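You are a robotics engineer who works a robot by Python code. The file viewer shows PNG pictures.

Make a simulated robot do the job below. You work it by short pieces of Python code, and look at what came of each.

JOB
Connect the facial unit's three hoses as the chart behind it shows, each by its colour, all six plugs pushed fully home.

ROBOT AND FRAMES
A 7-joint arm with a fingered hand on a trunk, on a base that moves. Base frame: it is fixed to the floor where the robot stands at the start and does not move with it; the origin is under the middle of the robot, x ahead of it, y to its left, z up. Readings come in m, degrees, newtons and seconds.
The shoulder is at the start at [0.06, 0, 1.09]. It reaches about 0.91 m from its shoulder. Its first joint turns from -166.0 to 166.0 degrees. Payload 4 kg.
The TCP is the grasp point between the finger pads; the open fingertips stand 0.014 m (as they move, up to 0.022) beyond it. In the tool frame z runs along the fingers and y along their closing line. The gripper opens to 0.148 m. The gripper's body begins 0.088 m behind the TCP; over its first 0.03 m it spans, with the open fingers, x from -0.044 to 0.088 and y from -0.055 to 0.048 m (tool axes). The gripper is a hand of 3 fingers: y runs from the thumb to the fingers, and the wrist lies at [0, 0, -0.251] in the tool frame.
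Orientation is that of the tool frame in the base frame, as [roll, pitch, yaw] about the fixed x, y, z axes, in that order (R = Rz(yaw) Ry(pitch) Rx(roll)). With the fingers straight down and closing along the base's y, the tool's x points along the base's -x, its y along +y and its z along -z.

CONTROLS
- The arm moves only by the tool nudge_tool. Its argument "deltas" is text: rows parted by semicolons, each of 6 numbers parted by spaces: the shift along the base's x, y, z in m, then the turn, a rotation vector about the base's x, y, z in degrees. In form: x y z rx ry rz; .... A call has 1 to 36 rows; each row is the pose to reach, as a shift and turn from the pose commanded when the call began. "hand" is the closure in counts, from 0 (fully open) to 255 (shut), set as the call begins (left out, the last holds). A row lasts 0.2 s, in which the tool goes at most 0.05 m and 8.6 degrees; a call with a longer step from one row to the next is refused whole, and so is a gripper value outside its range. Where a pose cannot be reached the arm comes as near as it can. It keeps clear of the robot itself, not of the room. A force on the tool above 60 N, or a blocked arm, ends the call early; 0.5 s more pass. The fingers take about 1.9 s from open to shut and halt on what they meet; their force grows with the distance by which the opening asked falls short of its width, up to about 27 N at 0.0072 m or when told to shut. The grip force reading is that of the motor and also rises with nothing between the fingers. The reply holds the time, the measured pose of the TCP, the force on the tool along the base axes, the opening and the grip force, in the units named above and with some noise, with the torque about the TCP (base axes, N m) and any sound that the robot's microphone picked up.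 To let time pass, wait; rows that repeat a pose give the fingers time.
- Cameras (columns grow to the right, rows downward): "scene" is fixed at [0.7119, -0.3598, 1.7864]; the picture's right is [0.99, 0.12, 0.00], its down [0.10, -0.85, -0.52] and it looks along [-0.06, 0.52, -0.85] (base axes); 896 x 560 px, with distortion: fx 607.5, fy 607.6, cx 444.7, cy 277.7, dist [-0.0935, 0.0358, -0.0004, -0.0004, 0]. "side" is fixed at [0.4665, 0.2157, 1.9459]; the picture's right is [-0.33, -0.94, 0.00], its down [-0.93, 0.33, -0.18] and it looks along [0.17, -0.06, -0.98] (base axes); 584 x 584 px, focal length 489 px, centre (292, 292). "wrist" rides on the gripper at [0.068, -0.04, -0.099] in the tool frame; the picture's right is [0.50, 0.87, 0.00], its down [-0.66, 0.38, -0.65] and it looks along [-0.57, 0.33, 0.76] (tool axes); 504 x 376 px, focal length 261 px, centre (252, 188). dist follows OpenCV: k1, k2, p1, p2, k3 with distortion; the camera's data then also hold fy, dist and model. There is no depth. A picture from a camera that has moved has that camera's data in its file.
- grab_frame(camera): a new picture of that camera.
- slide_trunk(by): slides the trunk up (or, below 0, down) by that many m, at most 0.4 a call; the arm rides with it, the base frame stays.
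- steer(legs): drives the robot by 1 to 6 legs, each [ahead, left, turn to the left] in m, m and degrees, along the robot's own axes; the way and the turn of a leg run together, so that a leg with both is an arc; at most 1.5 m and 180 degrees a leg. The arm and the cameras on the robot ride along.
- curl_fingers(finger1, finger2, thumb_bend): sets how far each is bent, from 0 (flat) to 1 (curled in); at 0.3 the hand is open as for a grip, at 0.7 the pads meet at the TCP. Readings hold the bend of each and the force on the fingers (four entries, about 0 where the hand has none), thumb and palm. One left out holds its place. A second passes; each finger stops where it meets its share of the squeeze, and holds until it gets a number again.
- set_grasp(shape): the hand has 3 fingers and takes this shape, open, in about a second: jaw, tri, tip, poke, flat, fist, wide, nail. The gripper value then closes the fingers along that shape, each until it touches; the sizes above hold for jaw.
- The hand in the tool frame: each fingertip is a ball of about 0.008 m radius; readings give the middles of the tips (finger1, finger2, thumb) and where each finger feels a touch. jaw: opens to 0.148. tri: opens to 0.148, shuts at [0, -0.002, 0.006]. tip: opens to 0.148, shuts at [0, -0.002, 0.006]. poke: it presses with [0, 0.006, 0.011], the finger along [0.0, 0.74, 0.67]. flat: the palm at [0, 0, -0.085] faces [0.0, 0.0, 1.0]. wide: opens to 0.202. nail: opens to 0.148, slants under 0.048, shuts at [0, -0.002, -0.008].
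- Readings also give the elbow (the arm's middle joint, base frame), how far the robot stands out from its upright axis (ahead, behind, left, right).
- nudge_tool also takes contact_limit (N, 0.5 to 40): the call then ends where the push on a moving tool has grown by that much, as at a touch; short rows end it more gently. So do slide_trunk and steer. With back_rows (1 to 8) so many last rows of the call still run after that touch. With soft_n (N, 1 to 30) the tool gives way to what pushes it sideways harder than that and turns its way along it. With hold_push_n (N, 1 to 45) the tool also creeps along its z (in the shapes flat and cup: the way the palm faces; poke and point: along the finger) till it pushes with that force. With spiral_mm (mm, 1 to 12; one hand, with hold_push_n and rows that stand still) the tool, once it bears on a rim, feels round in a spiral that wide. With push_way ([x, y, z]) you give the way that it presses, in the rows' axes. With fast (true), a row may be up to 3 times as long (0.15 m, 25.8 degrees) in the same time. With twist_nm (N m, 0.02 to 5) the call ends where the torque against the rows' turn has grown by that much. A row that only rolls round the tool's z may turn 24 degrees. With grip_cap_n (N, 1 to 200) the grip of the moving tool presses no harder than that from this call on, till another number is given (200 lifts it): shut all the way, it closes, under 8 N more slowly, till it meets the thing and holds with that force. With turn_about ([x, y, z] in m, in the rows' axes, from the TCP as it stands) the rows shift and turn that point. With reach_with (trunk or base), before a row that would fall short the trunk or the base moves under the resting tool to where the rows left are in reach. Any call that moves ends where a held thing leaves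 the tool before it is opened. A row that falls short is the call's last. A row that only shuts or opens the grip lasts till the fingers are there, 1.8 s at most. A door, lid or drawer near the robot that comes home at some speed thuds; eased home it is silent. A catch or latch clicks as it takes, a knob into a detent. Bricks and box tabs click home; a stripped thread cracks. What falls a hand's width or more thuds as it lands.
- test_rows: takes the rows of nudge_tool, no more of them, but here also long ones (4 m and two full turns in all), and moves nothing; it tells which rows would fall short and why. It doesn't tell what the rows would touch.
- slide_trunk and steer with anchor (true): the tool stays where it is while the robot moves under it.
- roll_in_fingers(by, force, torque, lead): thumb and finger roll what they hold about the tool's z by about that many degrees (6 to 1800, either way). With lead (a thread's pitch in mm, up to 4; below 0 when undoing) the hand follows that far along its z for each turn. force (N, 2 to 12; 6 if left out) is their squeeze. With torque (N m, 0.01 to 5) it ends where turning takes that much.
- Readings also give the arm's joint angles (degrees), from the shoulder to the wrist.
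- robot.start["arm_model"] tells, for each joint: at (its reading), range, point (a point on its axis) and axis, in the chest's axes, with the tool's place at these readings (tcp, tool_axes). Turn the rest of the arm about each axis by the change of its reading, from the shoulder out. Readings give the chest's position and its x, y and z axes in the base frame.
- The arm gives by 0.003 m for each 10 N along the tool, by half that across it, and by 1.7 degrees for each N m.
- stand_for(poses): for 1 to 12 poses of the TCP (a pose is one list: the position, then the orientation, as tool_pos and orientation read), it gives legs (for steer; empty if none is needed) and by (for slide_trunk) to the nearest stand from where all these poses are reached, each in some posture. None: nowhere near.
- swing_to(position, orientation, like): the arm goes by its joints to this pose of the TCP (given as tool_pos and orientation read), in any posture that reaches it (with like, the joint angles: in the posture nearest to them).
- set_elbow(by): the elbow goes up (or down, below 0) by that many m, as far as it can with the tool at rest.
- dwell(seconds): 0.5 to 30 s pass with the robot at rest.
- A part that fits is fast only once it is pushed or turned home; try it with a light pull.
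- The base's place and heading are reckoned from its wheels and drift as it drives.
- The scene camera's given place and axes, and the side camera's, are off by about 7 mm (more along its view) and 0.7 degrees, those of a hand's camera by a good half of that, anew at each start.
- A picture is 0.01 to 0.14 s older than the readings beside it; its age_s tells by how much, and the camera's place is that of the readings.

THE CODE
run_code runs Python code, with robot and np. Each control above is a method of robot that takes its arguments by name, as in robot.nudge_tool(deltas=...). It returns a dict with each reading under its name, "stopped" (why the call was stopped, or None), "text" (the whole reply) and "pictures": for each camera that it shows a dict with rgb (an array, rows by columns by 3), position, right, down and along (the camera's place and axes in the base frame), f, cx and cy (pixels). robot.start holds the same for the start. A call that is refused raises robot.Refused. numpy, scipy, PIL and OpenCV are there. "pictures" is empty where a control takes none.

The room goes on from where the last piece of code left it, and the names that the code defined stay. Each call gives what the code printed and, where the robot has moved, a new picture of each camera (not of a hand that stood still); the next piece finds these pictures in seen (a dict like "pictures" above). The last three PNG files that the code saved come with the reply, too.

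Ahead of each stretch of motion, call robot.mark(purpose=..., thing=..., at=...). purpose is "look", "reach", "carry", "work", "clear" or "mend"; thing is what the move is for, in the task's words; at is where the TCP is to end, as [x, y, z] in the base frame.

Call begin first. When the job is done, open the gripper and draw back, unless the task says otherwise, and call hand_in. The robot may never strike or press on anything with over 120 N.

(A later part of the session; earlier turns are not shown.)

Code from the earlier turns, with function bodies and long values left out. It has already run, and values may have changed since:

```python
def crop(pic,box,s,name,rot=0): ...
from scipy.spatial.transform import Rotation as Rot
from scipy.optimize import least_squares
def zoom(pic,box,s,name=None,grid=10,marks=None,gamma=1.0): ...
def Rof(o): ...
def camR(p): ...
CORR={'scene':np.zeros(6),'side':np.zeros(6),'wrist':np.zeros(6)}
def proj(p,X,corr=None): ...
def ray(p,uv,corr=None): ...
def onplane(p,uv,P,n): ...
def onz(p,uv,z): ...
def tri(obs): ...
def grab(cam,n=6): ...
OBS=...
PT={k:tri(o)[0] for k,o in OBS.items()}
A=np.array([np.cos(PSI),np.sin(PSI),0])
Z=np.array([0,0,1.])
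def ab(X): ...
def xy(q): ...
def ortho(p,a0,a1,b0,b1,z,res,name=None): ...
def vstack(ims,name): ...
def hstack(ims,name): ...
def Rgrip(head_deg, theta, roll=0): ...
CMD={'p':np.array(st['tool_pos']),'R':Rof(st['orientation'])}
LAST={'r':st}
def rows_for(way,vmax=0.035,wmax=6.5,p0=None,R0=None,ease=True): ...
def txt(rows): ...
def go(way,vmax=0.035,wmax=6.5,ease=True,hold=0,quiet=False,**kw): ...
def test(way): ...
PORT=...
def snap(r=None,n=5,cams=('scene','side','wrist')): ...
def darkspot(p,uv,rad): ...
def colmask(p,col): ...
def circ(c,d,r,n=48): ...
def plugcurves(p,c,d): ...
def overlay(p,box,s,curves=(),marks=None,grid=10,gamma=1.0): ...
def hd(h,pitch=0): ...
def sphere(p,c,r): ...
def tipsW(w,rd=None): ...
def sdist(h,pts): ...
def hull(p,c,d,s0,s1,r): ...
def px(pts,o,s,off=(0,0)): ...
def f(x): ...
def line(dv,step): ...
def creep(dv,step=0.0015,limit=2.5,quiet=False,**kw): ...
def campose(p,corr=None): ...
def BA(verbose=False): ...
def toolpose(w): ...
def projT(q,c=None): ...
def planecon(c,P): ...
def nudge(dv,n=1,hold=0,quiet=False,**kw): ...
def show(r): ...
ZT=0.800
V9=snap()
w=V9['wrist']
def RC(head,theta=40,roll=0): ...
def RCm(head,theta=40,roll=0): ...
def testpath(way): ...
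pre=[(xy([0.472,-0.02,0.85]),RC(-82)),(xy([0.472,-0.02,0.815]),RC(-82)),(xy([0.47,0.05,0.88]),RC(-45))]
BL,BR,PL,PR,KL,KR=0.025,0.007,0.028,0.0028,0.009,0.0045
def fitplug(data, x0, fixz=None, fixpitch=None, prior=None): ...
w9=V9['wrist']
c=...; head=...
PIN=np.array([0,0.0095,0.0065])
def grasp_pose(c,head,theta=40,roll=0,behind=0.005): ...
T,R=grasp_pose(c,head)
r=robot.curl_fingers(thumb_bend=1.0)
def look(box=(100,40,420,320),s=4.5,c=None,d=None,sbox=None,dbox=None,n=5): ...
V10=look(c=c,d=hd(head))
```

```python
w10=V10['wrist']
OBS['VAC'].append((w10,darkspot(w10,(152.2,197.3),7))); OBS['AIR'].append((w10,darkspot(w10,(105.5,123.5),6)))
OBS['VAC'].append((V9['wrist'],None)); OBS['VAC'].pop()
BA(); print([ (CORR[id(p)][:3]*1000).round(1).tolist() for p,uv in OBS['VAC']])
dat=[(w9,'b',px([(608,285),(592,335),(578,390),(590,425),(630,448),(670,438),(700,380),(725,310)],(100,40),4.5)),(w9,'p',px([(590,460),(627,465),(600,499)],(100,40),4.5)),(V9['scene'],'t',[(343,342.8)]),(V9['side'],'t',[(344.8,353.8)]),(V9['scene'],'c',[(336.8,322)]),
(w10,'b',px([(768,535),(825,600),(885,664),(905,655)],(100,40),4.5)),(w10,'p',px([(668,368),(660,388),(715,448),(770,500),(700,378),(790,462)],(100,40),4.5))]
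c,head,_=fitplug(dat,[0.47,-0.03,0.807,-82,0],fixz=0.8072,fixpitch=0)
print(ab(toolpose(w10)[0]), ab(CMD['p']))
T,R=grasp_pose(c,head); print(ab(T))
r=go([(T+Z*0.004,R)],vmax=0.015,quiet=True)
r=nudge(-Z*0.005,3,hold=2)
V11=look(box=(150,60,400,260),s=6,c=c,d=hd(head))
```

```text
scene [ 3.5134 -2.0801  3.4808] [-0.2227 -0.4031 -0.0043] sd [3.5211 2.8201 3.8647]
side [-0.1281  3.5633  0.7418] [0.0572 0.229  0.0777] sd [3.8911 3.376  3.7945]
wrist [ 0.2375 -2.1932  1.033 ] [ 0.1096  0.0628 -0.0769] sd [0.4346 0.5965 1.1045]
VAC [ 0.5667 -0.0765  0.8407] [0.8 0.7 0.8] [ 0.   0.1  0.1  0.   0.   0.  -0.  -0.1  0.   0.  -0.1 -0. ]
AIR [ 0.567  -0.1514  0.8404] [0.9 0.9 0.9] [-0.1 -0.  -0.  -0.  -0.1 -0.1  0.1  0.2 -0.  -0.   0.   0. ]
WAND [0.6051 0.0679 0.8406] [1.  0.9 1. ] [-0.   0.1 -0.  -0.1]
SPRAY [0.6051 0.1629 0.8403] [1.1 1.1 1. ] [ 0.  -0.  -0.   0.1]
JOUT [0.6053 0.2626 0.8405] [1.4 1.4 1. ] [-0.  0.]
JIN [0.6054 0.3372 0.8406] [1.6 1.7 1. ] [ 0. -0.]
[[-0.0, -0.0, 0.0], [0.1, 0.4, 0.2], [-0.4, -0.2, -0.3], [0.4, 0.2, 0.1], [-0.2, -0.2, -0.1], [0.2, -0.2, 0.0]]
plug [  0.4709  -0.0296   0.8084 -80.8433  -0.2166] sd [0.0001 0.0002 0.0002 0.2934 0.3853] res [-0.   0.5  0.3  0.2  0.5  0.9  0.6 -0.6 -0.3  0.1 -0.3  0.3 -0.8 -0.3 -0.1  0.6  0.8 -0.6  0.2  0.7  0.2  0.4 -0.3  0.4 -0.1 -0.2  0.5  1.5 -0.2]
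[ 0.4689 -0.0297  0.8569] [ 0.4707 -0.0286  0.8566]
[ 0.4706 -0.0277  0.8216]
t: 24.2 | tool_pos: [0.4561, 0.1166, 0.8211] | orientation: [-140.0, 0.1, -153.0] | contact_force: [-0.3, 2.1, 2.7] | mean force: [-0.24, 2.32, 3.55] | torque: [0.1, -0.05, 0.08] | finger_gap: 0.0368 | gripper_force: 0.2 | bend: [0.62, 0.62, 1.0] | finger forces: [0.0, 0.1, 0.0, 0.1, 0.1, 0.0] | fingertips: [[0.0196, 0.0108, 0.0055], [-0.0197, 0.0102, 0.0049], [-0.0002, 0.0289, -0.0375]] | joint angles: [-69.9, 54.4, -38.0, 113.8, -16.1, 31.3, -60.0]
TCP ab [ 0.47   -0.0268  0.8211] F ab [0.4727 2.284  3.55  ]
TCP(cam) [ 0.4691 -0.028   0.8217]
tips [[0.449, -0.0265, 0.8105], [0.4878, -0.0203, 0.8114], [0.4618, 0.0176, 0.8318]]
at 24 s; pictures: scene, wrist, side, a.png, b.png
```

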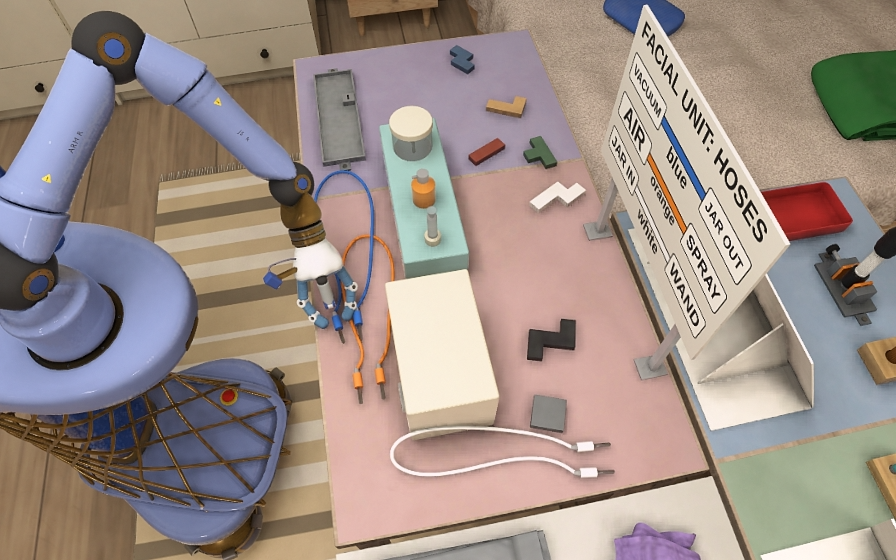

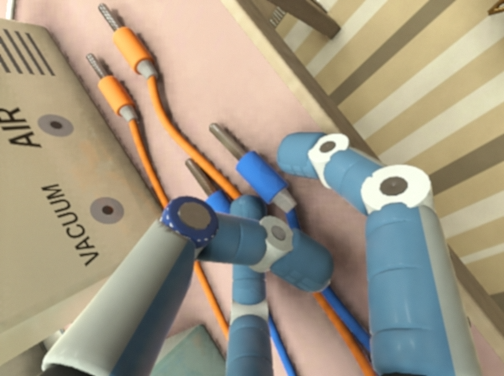

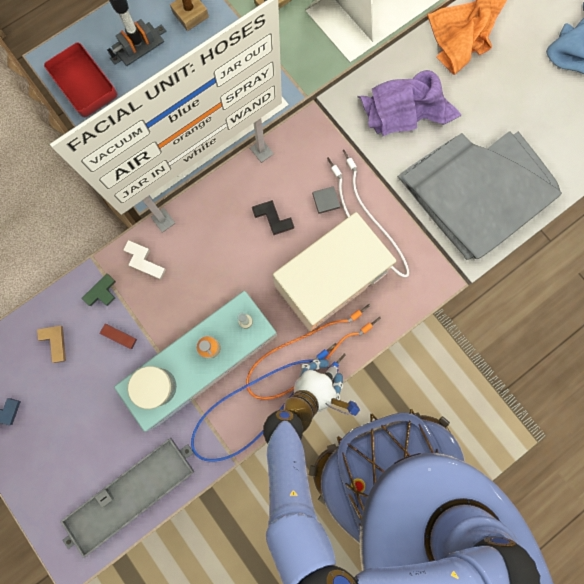

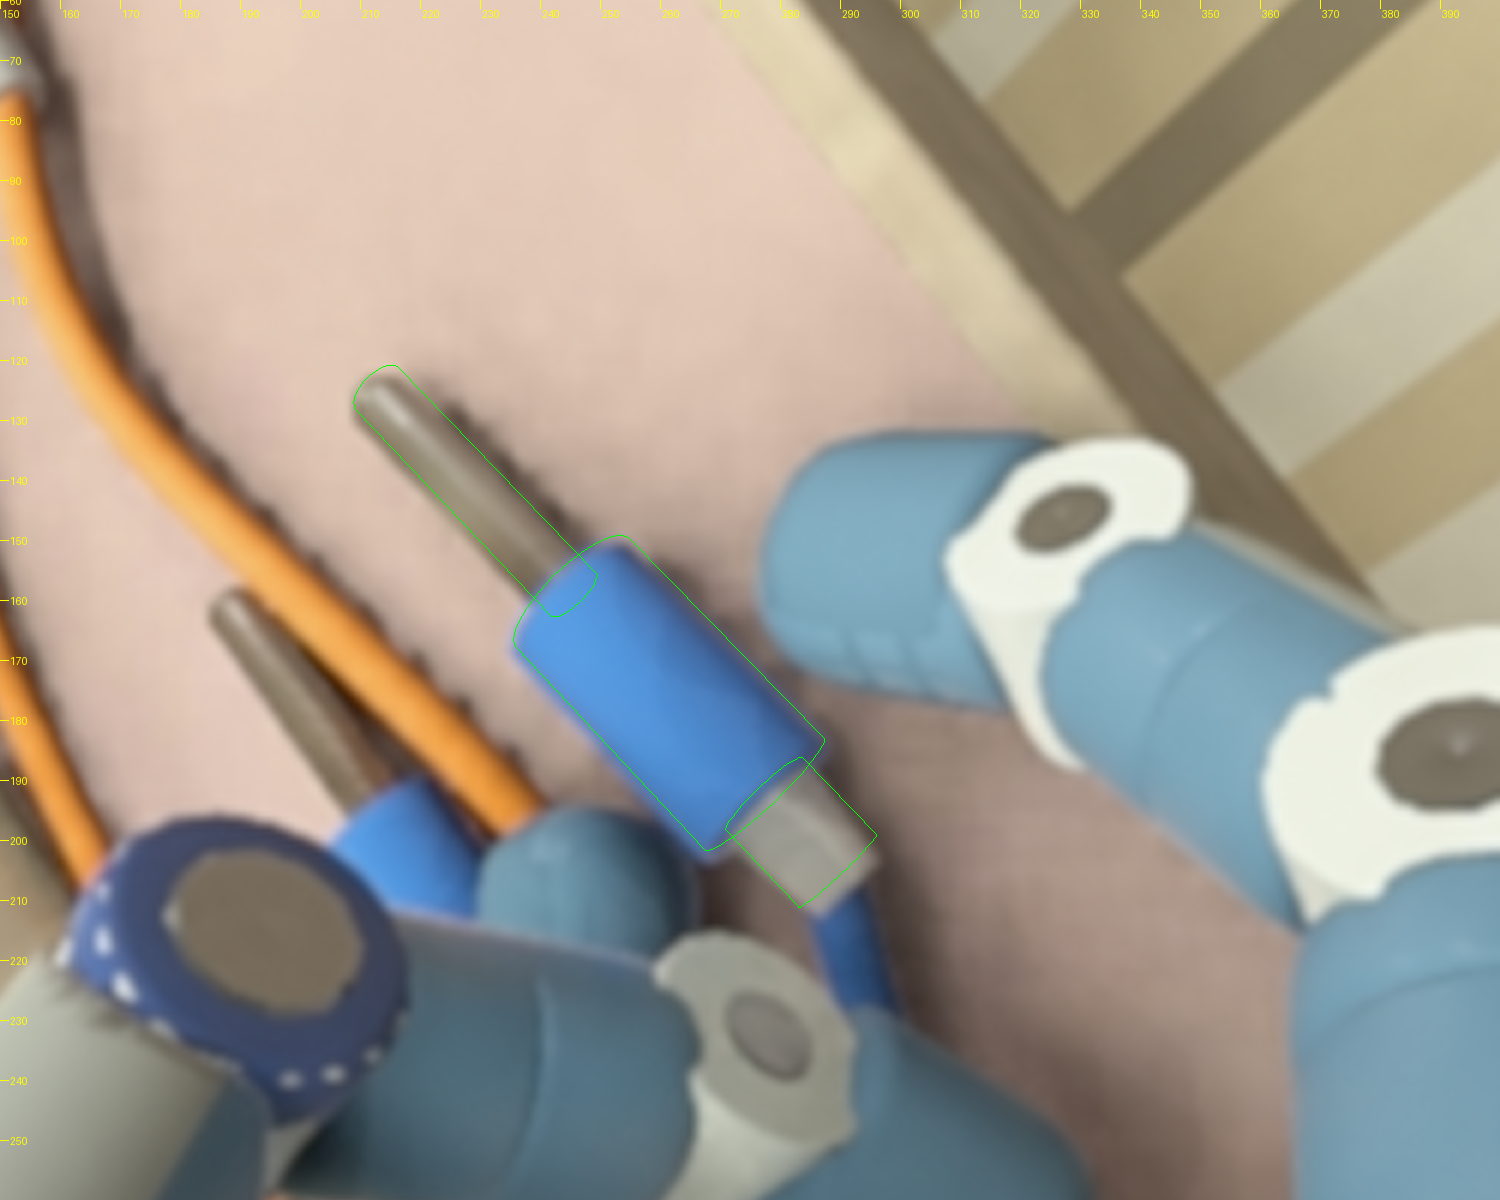

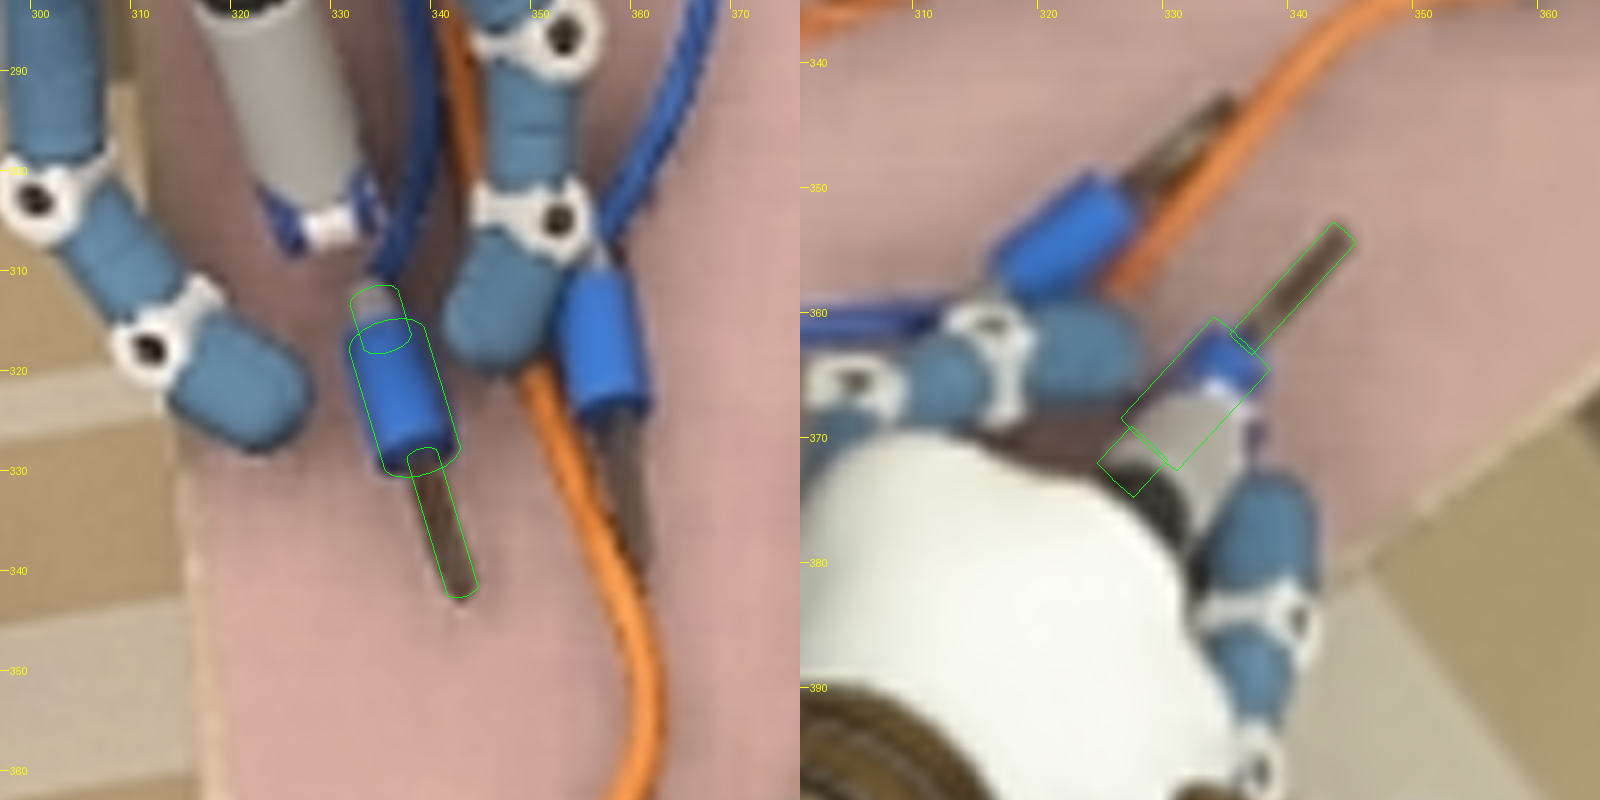

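```python
r=robot.curl_fingers(finger1=0.67,finger2=0.67); LAST['r']=r; show(r)
V12=look(box=(150,60,400,260),s=6,c=c,d=hd(head))
```

```text
t: 25.6 | tool_pos: [0.4553, 0.1143, 0.8208] | orientation: [-139.9, -0.1, -153.1] | contact_force: [0.3, -0.2, 0.6] | mean force: [-0.14, 0.47, 1.25] | torque: [-0.02, -0.03, 0.01] | finger_gap: 0.0364 | gripper_force: 5.7 | bend: [0.67, 0.67, 1.0] | finger forces: [5.3, 5.6, 0.0, 0.0, 0.0, 0.1] | fingertips: [[0.0129, 0.0066, 0.0069], [-0.0113, 0.0059, 0.0063], [-0.0002, 0.0289, -0.0375]] | touch: [[0.0074, 0.0077, 0.008], [-0.0074, 0.0067, 0.0071], -] | joint angles: [-69.7, 54.5, -38.0, 113.7, -16.1, 31.4, -60.1]
TCP ab [ 0.4685 -0.0287  0.8208] F ab [0.0087 0.4903 1.25  ]
TCP(cam) [ 0.4676 -0.03    0.82  ]
tips [[0.4548, -0.0315, 0.8105], [0.4787, -0.0278, 0.8113], [0.4604, 0.0157, 0.83]]
at 26 s; pictures: scene, wrist, side, a.png, b.png
```

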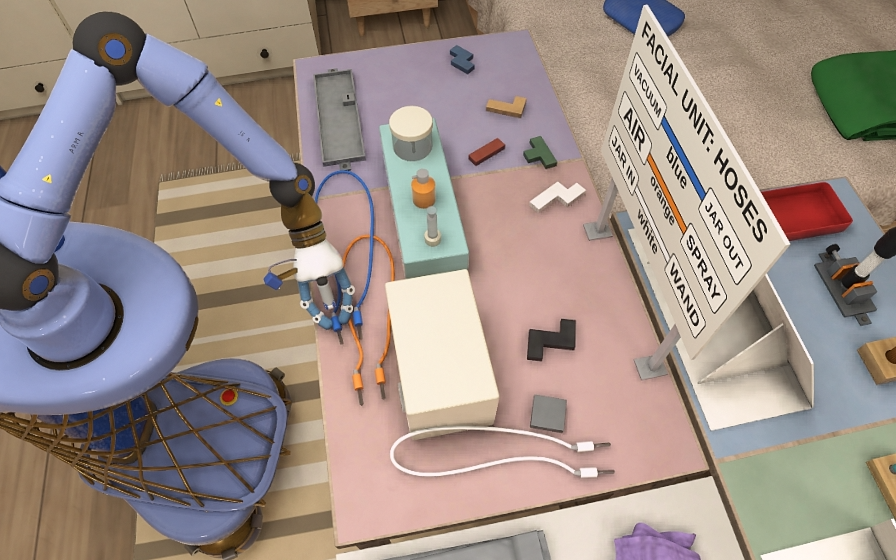

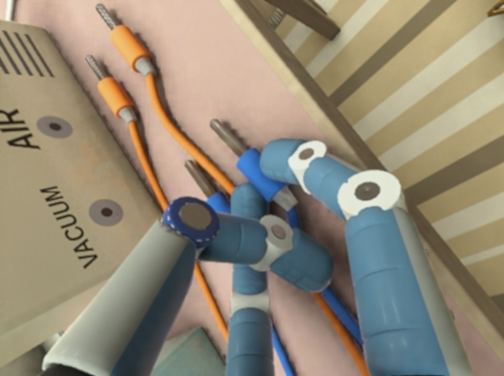

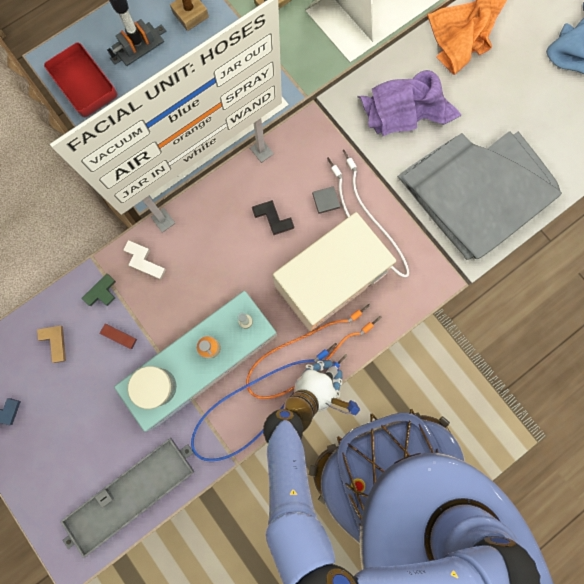

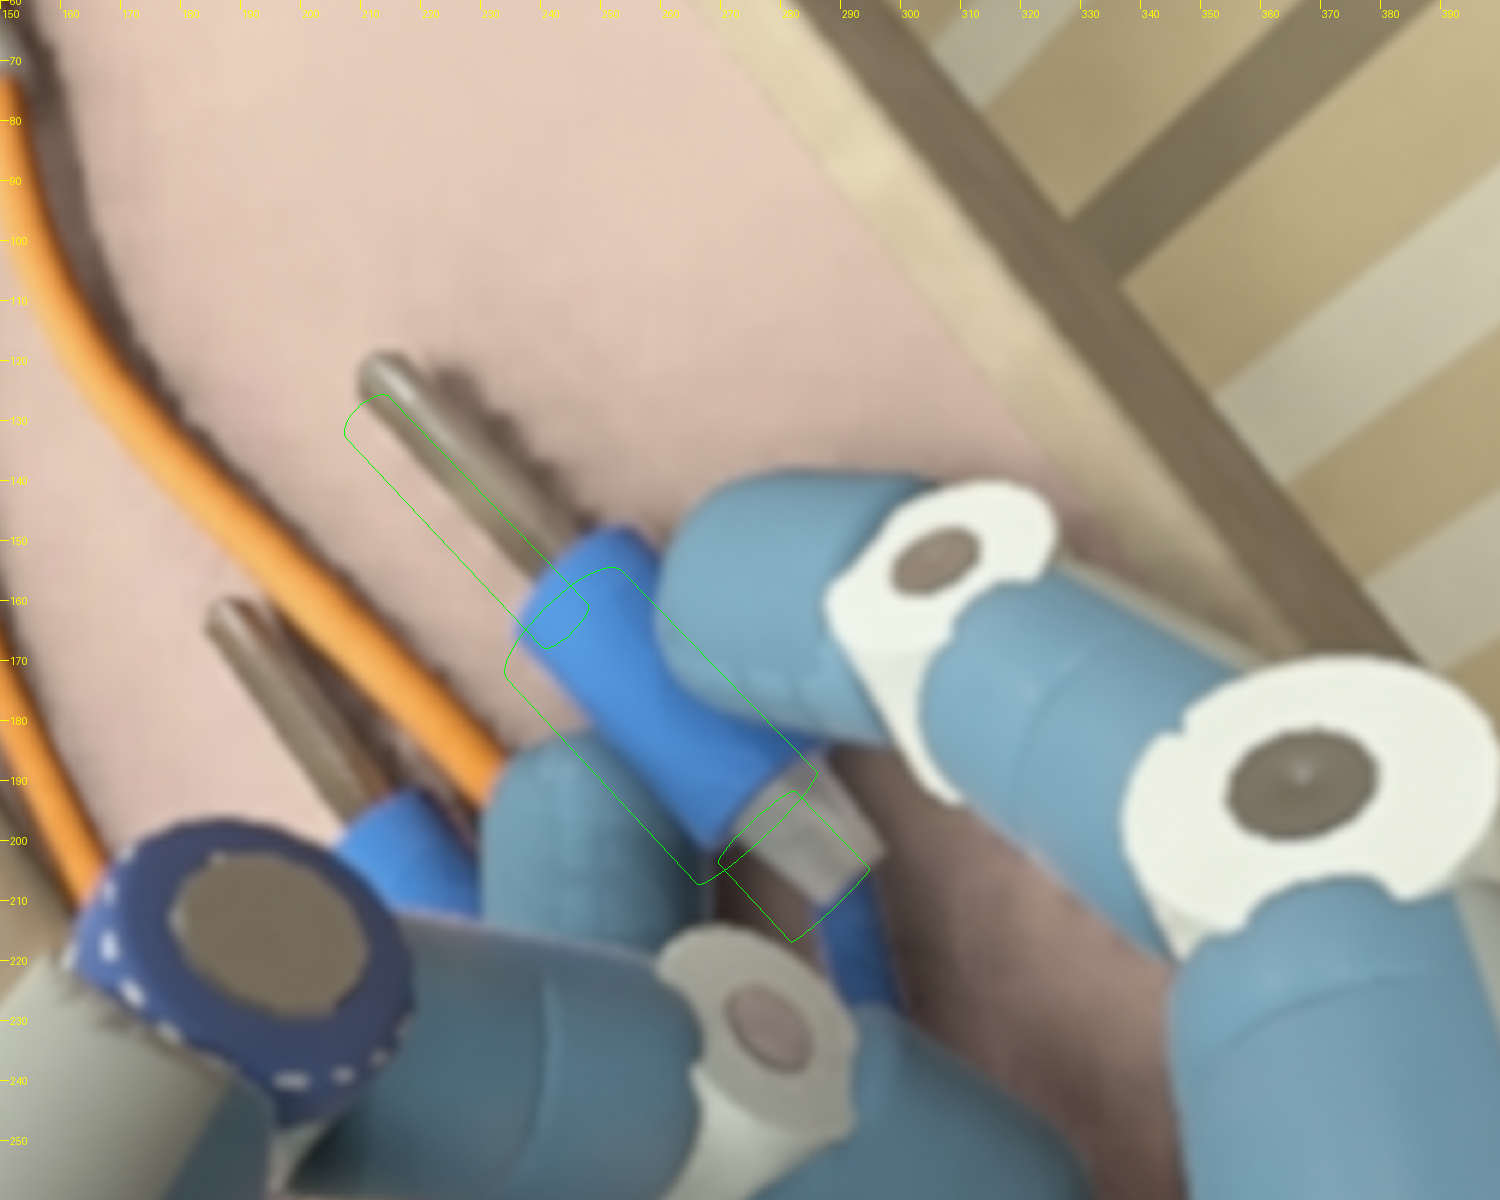

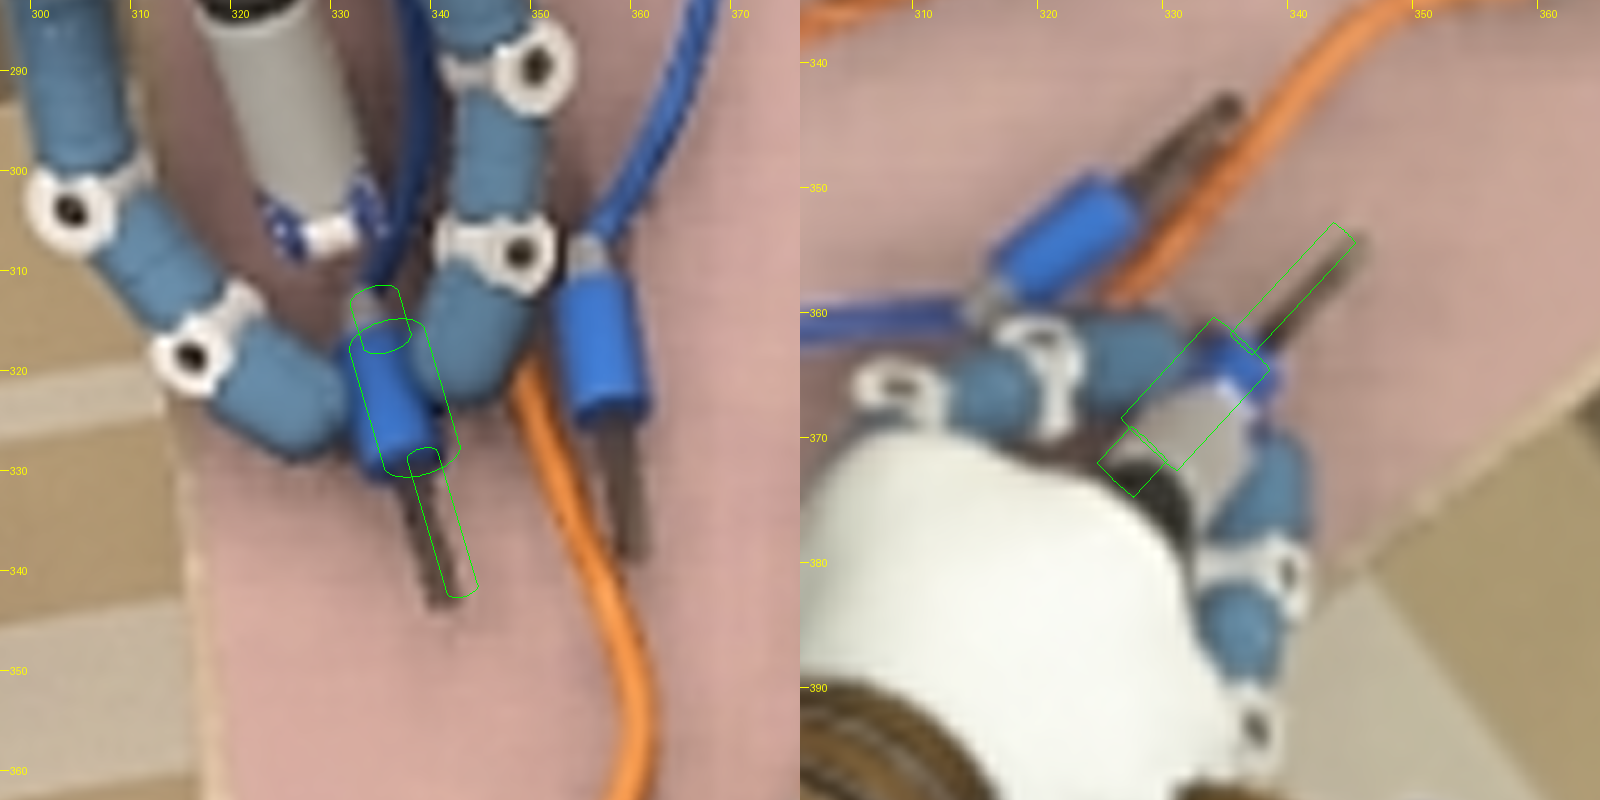

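```python
robot.mark(purpose='carry',thing='blue hose plug to JAR OUT',at=list(xy([0.59,0.263,0.852])))
r=nudge(Z*0.04,5)
V13=look(box=(150,60,400,260),s=6)
```

```text
t: 26.9 | tool_pos: [0.4558, 0.115, 0.8605] | orientation: [-139.9, -0.1, -153.1] | contact_force: [0.4, -0.1, -1.3] | torque: [0.03, 0.02, 0.0] | finger_gap: 0.0359 | gripper_force: 5.8 | bend: [0.67, 0.67, 1.0] | finger forces: [5.5, 5.6, 0.1, 0.1, 0.0, 0.0] | fingertips: [[0.0119, 0.007, 0.0061], [-0.0132, 0.0073, 0.0046], [-0.0002, 0.0289, -0.0375]] | touch: [[0.0071, 0.0079, 0.0069], [-0.0073, 0.0071, 0.0072], -] | joint angles: [-71.5, 48.7, -40.6, 115.0, -16.8, 35.2, -62.8]
TCP ab [ 0.4692 -0.0282  0.8605] F ab [ 0.351  -0.2163 -1.3   ]
TCP(cam) [ 0.468  -0.0282  0.8605]
tips [[0.4561, -0.0287, 0.8513], [0.4806, -0.0234, 0.8523], [0.4608, 0.0175, 0.8706]]
at 27 s; pictures: scene, wrist, side, a.png, b.png
```

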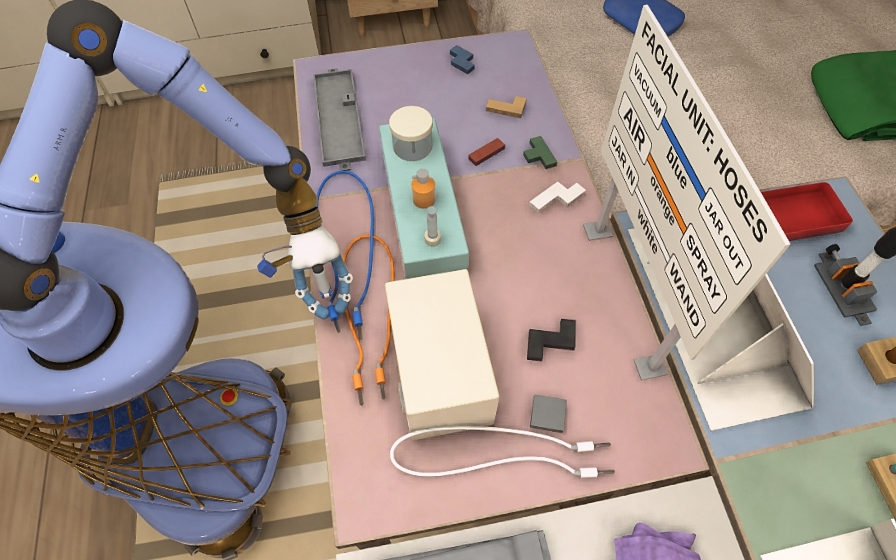

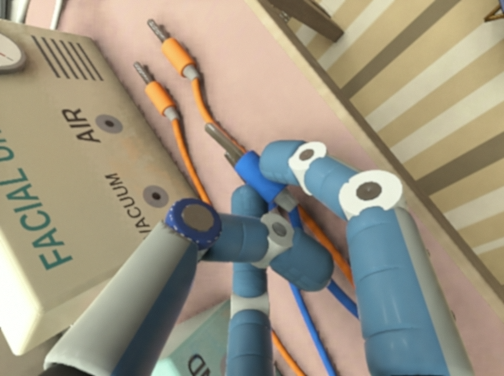

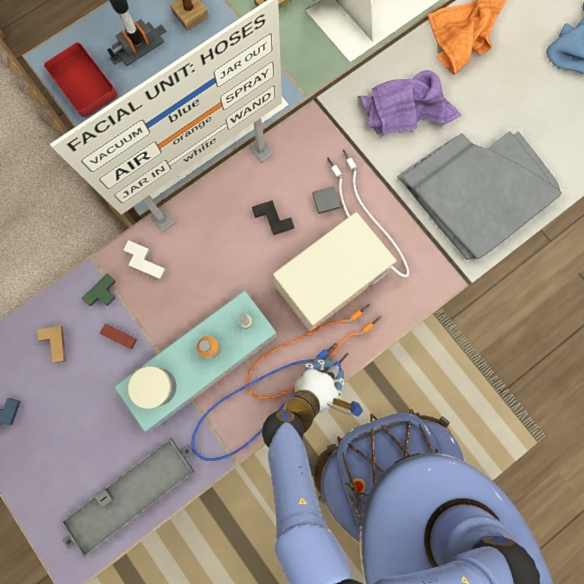

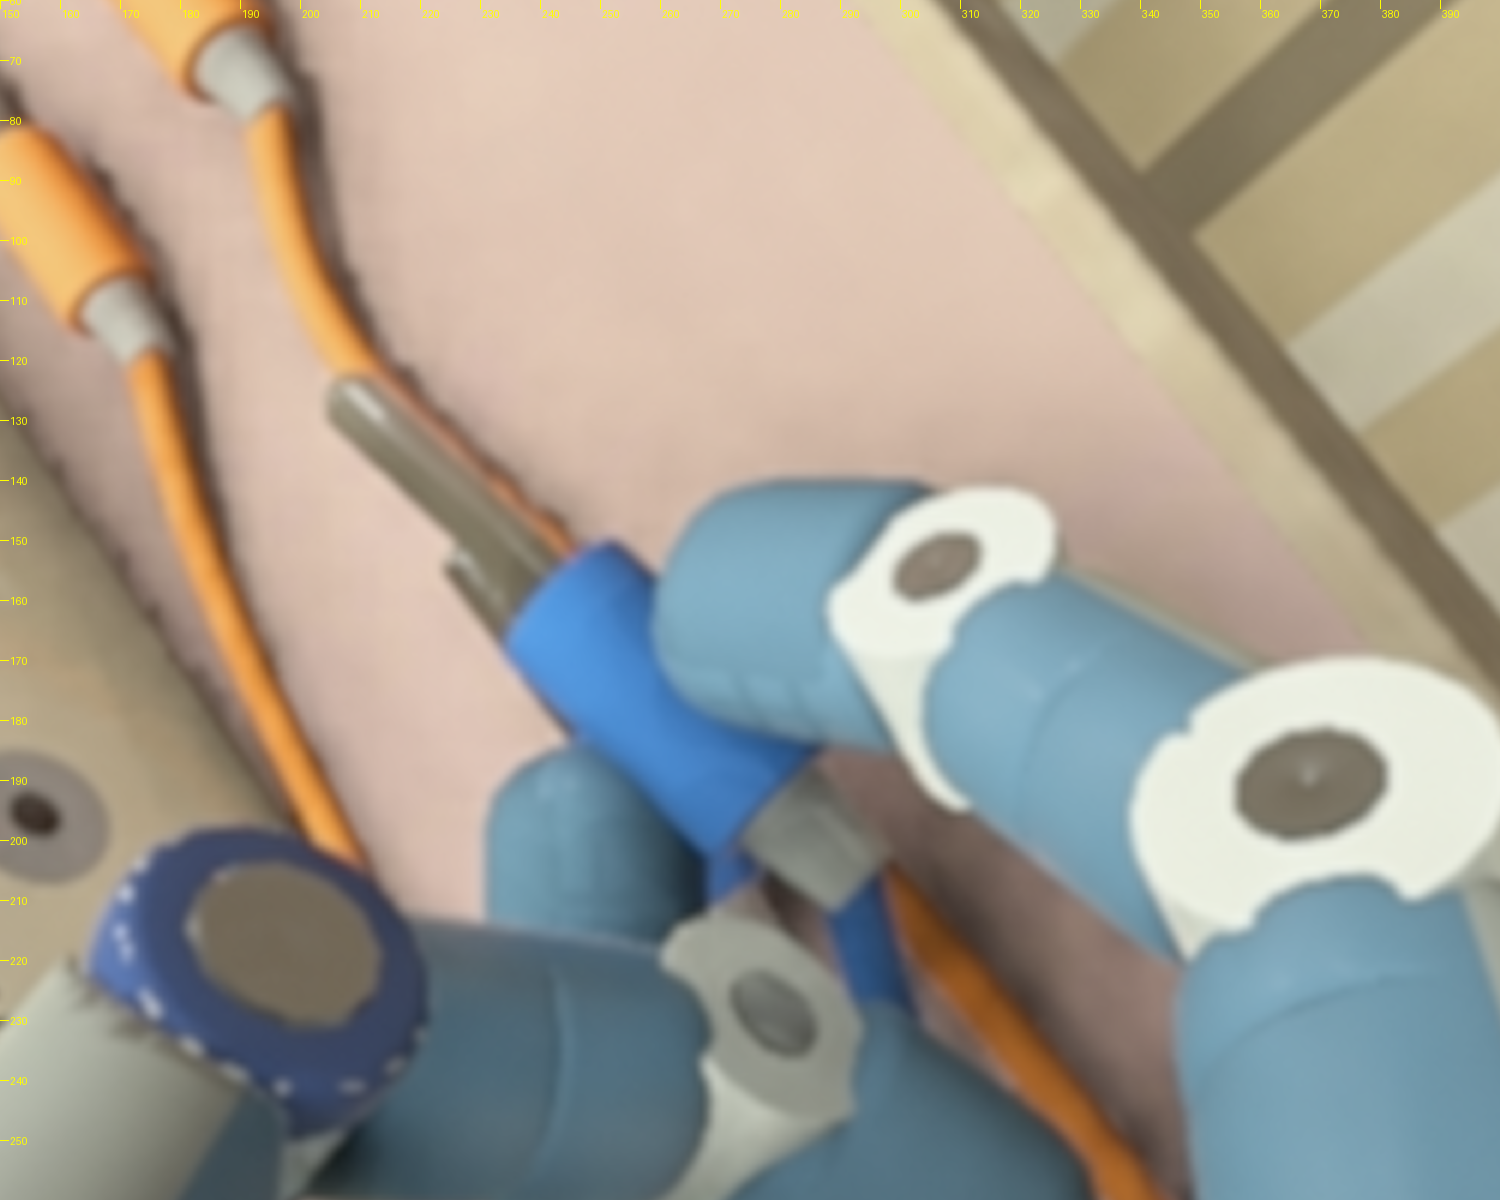

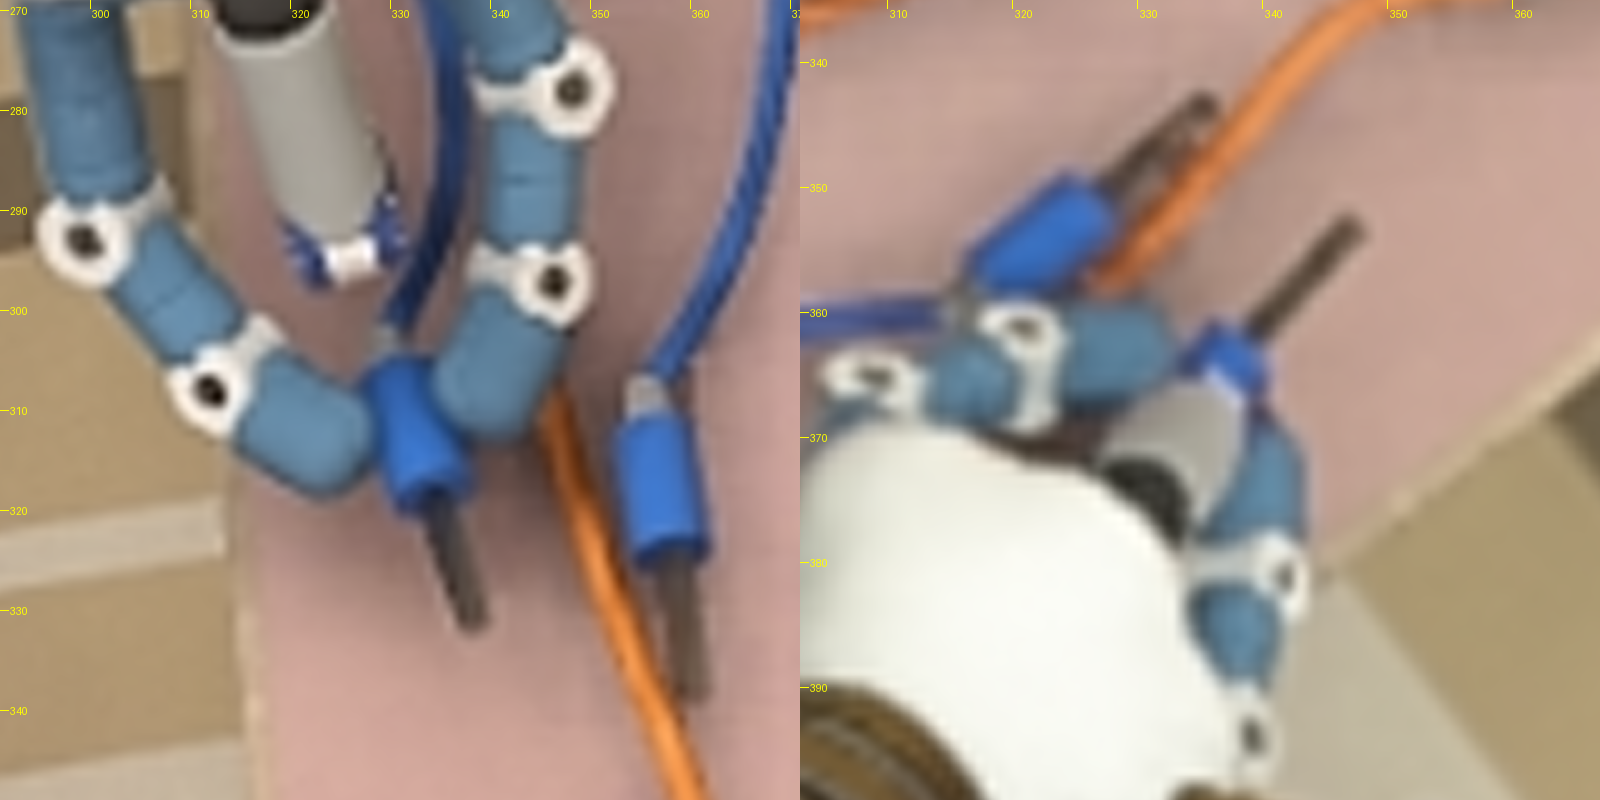

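```python
def addports(w,guess):
    for k,rad in guess:
        uv=darkspot(w,proj(w,PT[k]),rad); print(k,uv-proj(w,PT[k])); OBS[k].append((w,uv))
def refine_view(w,guess):
    # correct one hand picture's pose against the known ports only
    CORR.pop(id(w),None); obs=[(k,darkspot(w,proj(w,PT[k]),rad)) for k,rad in guess]
    def f(e):
        cc=dict(CORR); cc[id(w)]=e
        return np.concatenate([(proj(w,PT[k],cc)-uv)/0.4 for k,uv in obs]+[e[:3]/0.0008,e[3:]/np.radians(0.1)])
    s=least_squares(f,np.zeros(6),x_scale=1e-3); CORR[id(w)]=s.x; print('view corr mm',ab(s.x[:3])*1000,np.round(s.fun[:-6]*0.4,2)); KEEP.append(w)
KEEP=[]
def inhand(V,dat,x0=None,pitch=None):
    w=V['wrist']; T_,R_=toolpose(w); tc=np.array([t for t in w['rd']['touch'][:2]],float); pm=T_+R_@tc.mean(0); lat=R_[:,0]
    def prior(c,d):
        v=pm-c; v=v-d*(v@d); up=np.cross(d,lat)
        return np.array([v@lat/0.0005,v@up/0.0012,(d@lat)/np.radians(3)])
    if x0 is None:
        fw=R_@np.array([0,-np.cos(np.radians(40)),np.sin(np.radians(40))]); q=ab(fw)
        x0=np.r_[ab(pm),np.degrees(np.arctan2(q[1],q[0])),np.degrees(np.arcsin(q[2]))]
    c,h,pt=fitplug(dat,x0,prior=prior,fixpitch=pitch); d=hd(h,pt)
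    ct,dt=R_.T@(c-T_),R_.T@d
    print('in tool: c',ct,'d',dt,'theta',np.degrees(np.arctan2(dt[2],-dt[1])),'yaw',np.degrees(np.arcsin(dt[0])),'pinch behind centre',(c-pm)@d)
    return ct,dt
print(LAST['r']['touch'])
w=V13['wrist']; refine_view(w,[('VAC',7),('AIR',6)]); refine_view(V12['wrist'],[('VAC',7),('AIR',6)])
o,s_=(150,60),6
dat=[(w,'b',px([(505,645),(600,752),(700,855),(535,590),(570,560),(608,540),(635,555),(715,855),(822,752)],o,s_)),(w,'p',px([(328,412),(440,530),(510,598),(372,380),(470,475),(555,555),(338,380)],o,s_)),(V13['scene'],'t',[(338,331.5)]),(V13['scene'],'c',[(332.2,312.2)]),(V13['side'],'t',[(347.2,352.8)])]
ct,dt=inhand(V13,dat)
w=V12['wrist']
dat=[(w,'b',px([(517,632),(590,725),(700,850),(540,575),(575,543),(618,524),(655,550),(715,850),(828,750)],o,s_)),(w,'p',px([(362,392),(450,492),(530,575),(410,358),(500,455),(580,535),(372,355)],o,s_)),(V12['scene'],'t',[(341.2,343.3)]),(V12['side'],'t',[(345.5,354.3)])]
inhand(V12,dat)
w=V13['wrist']; T_,R_=toolpose(w)
X,rr=tri([(V13['scene'],(325.5,293.5)),(V13['side'],(336.5,366.3))]); print('knuckle',R_.T@(X-T_))
print('cap',R_.T@(onplane(w,(197.5,217),T_+R_[:,0]*0.009,R_[:,0])-T_))
```

```text
[[0.0071, 0.0079, 0.0069], [-0.0073, 0.0071, 0.0072], None]
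view corr mm [-0.174  -0.7903  0.1044] [-0.21 -0.09  0.14 -0.05]
view corr mm [0.6357 0.7623 0.9947] [-0.15  0.31  0.08 -0.11]
plug [  0.4683  -0.0298   0.8506 -79.7735   2.8214] sd [0.0003 0.0001 0.0004 0.5063 0.6764] res [-0.4 -0.1  0.4  0.2 -0.2 -0.   0.7 -0.4  0.3 -0.7  0.1  0.1 -0.4 -0.5 -0.4  0.6  0.3 -0.4 -0.  -0.   0.1  0.5  0.2  0.  -0.2]
in tool: c [-0.0003  0.0058  0.0082] d [-0.0165 -0.7956  0.6056] theta 37.27937881128681 yaw -0.942950498240244 pinch behind centre 0.0020577976020827483
plug [  0.4678  -0.0306   0.8105 -81.7276  -1.7145] sd [0.0003 0.0002 0.0005 0.5171 0.7659] res [-0.6  0.4  0.4  0.3  0.4  0.1  0.1  0.5  0.6  0.   0.2 -0.6 -0.5 -0.3  0.6  0.4  0.  -0.7  0.4  0.3 -0.7 -0.   0.2]
in tool: c [0.0007 0.0058 0.0089] d [ 0.017  -0.7452  0.6667] theta 41.818737011408366 yaw 0.9734125725976333 pinch behind centre 0.0019062358486939917
knuckle [-0.0007 -0.0326 -0.0408]
cap [ 0.009  -0.0242 -0.0413]
at 27 s; pictures: none, as the robot has not moved
```

```python
def align_pose(ct,dt,port,gap,roll=0,dirn=None):
    dirn=A if dirn is None else dirn
    th=np.degrees(np.arctan2(dt[2],-dt[1])); R=RC(0,th,roll); d=R@dt
    ax=np.cross(d,dirn); R=Rot.from_rotvec(ax/np.linalg.norm(ax)*np.arcsin(np.linalg.norm(ax))).as_matrix()@R
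    return port-dirn*gap-R@(ct+dt*(BL/2+PL)),R
T,R=align_pose(ct,dt,PT['JOUT'],0.022); print(ab(T))
way=[(xy([0.445,0.06,0.925]),RC(-58,39)),(xy([0.455,0.20,0.915]),RC(-18,38)),(T-A*0.022+Z*0.006,R),(T,R)]
print(testpath(way))
r=go(way,vmax=0.03,wmax=6)
T_,R_=np.array(r['tool_pos']),Rof(r['orientation'])
V14=look(box=(130,50,380,250),s=6,c=T_+R_@ct,d=R_@dt)
```

```text
[0.5424 0.2623 0.8505]
every row is in reach
t: 30.8 | tool_pos: [0.4378, 0.4139, 0.8519] | orientation: [-142.8, -0.1, -73.6] | contact_force: [-0.1, -0.4, -0.4] | torque: [0.02, 0.02, 0.03] | finger_gap: 0.0361 | gripper_force: 6.1 | bend: [0.67, 0.67, 1.0] | finger forces: [5.3, 5.4, 0.0, 0.0, 0.1, 0.0] | fingertips: [[0.0124, 0.006, 0.0057], [-0.0119, 0.0066, 0.0044], [-0.0002, 0.0289, -0.0375]] | touch: [[0.0062, 0.0078, 0.007], [-0.0069, 0.0078, 0.0064], -] | joint angles: [-86.0, 49.1, -35.6, 109.7, -51.4, 2.3, -78.6]
TCP ab [0.5425 0.2621 0.8519] F ab [-0.2163 -0.351  -0.4   ]
TCP(cam) [0.5426 0.2626 0.853 ]
tips [[0.5411, 0.2502, 0.8448], [0.5402, 0.2745, 0.8455], [0.4969, 0.2637, 0.8653]]
at 31 s; pictures: scene, wrist, side, a.png, b.png
```

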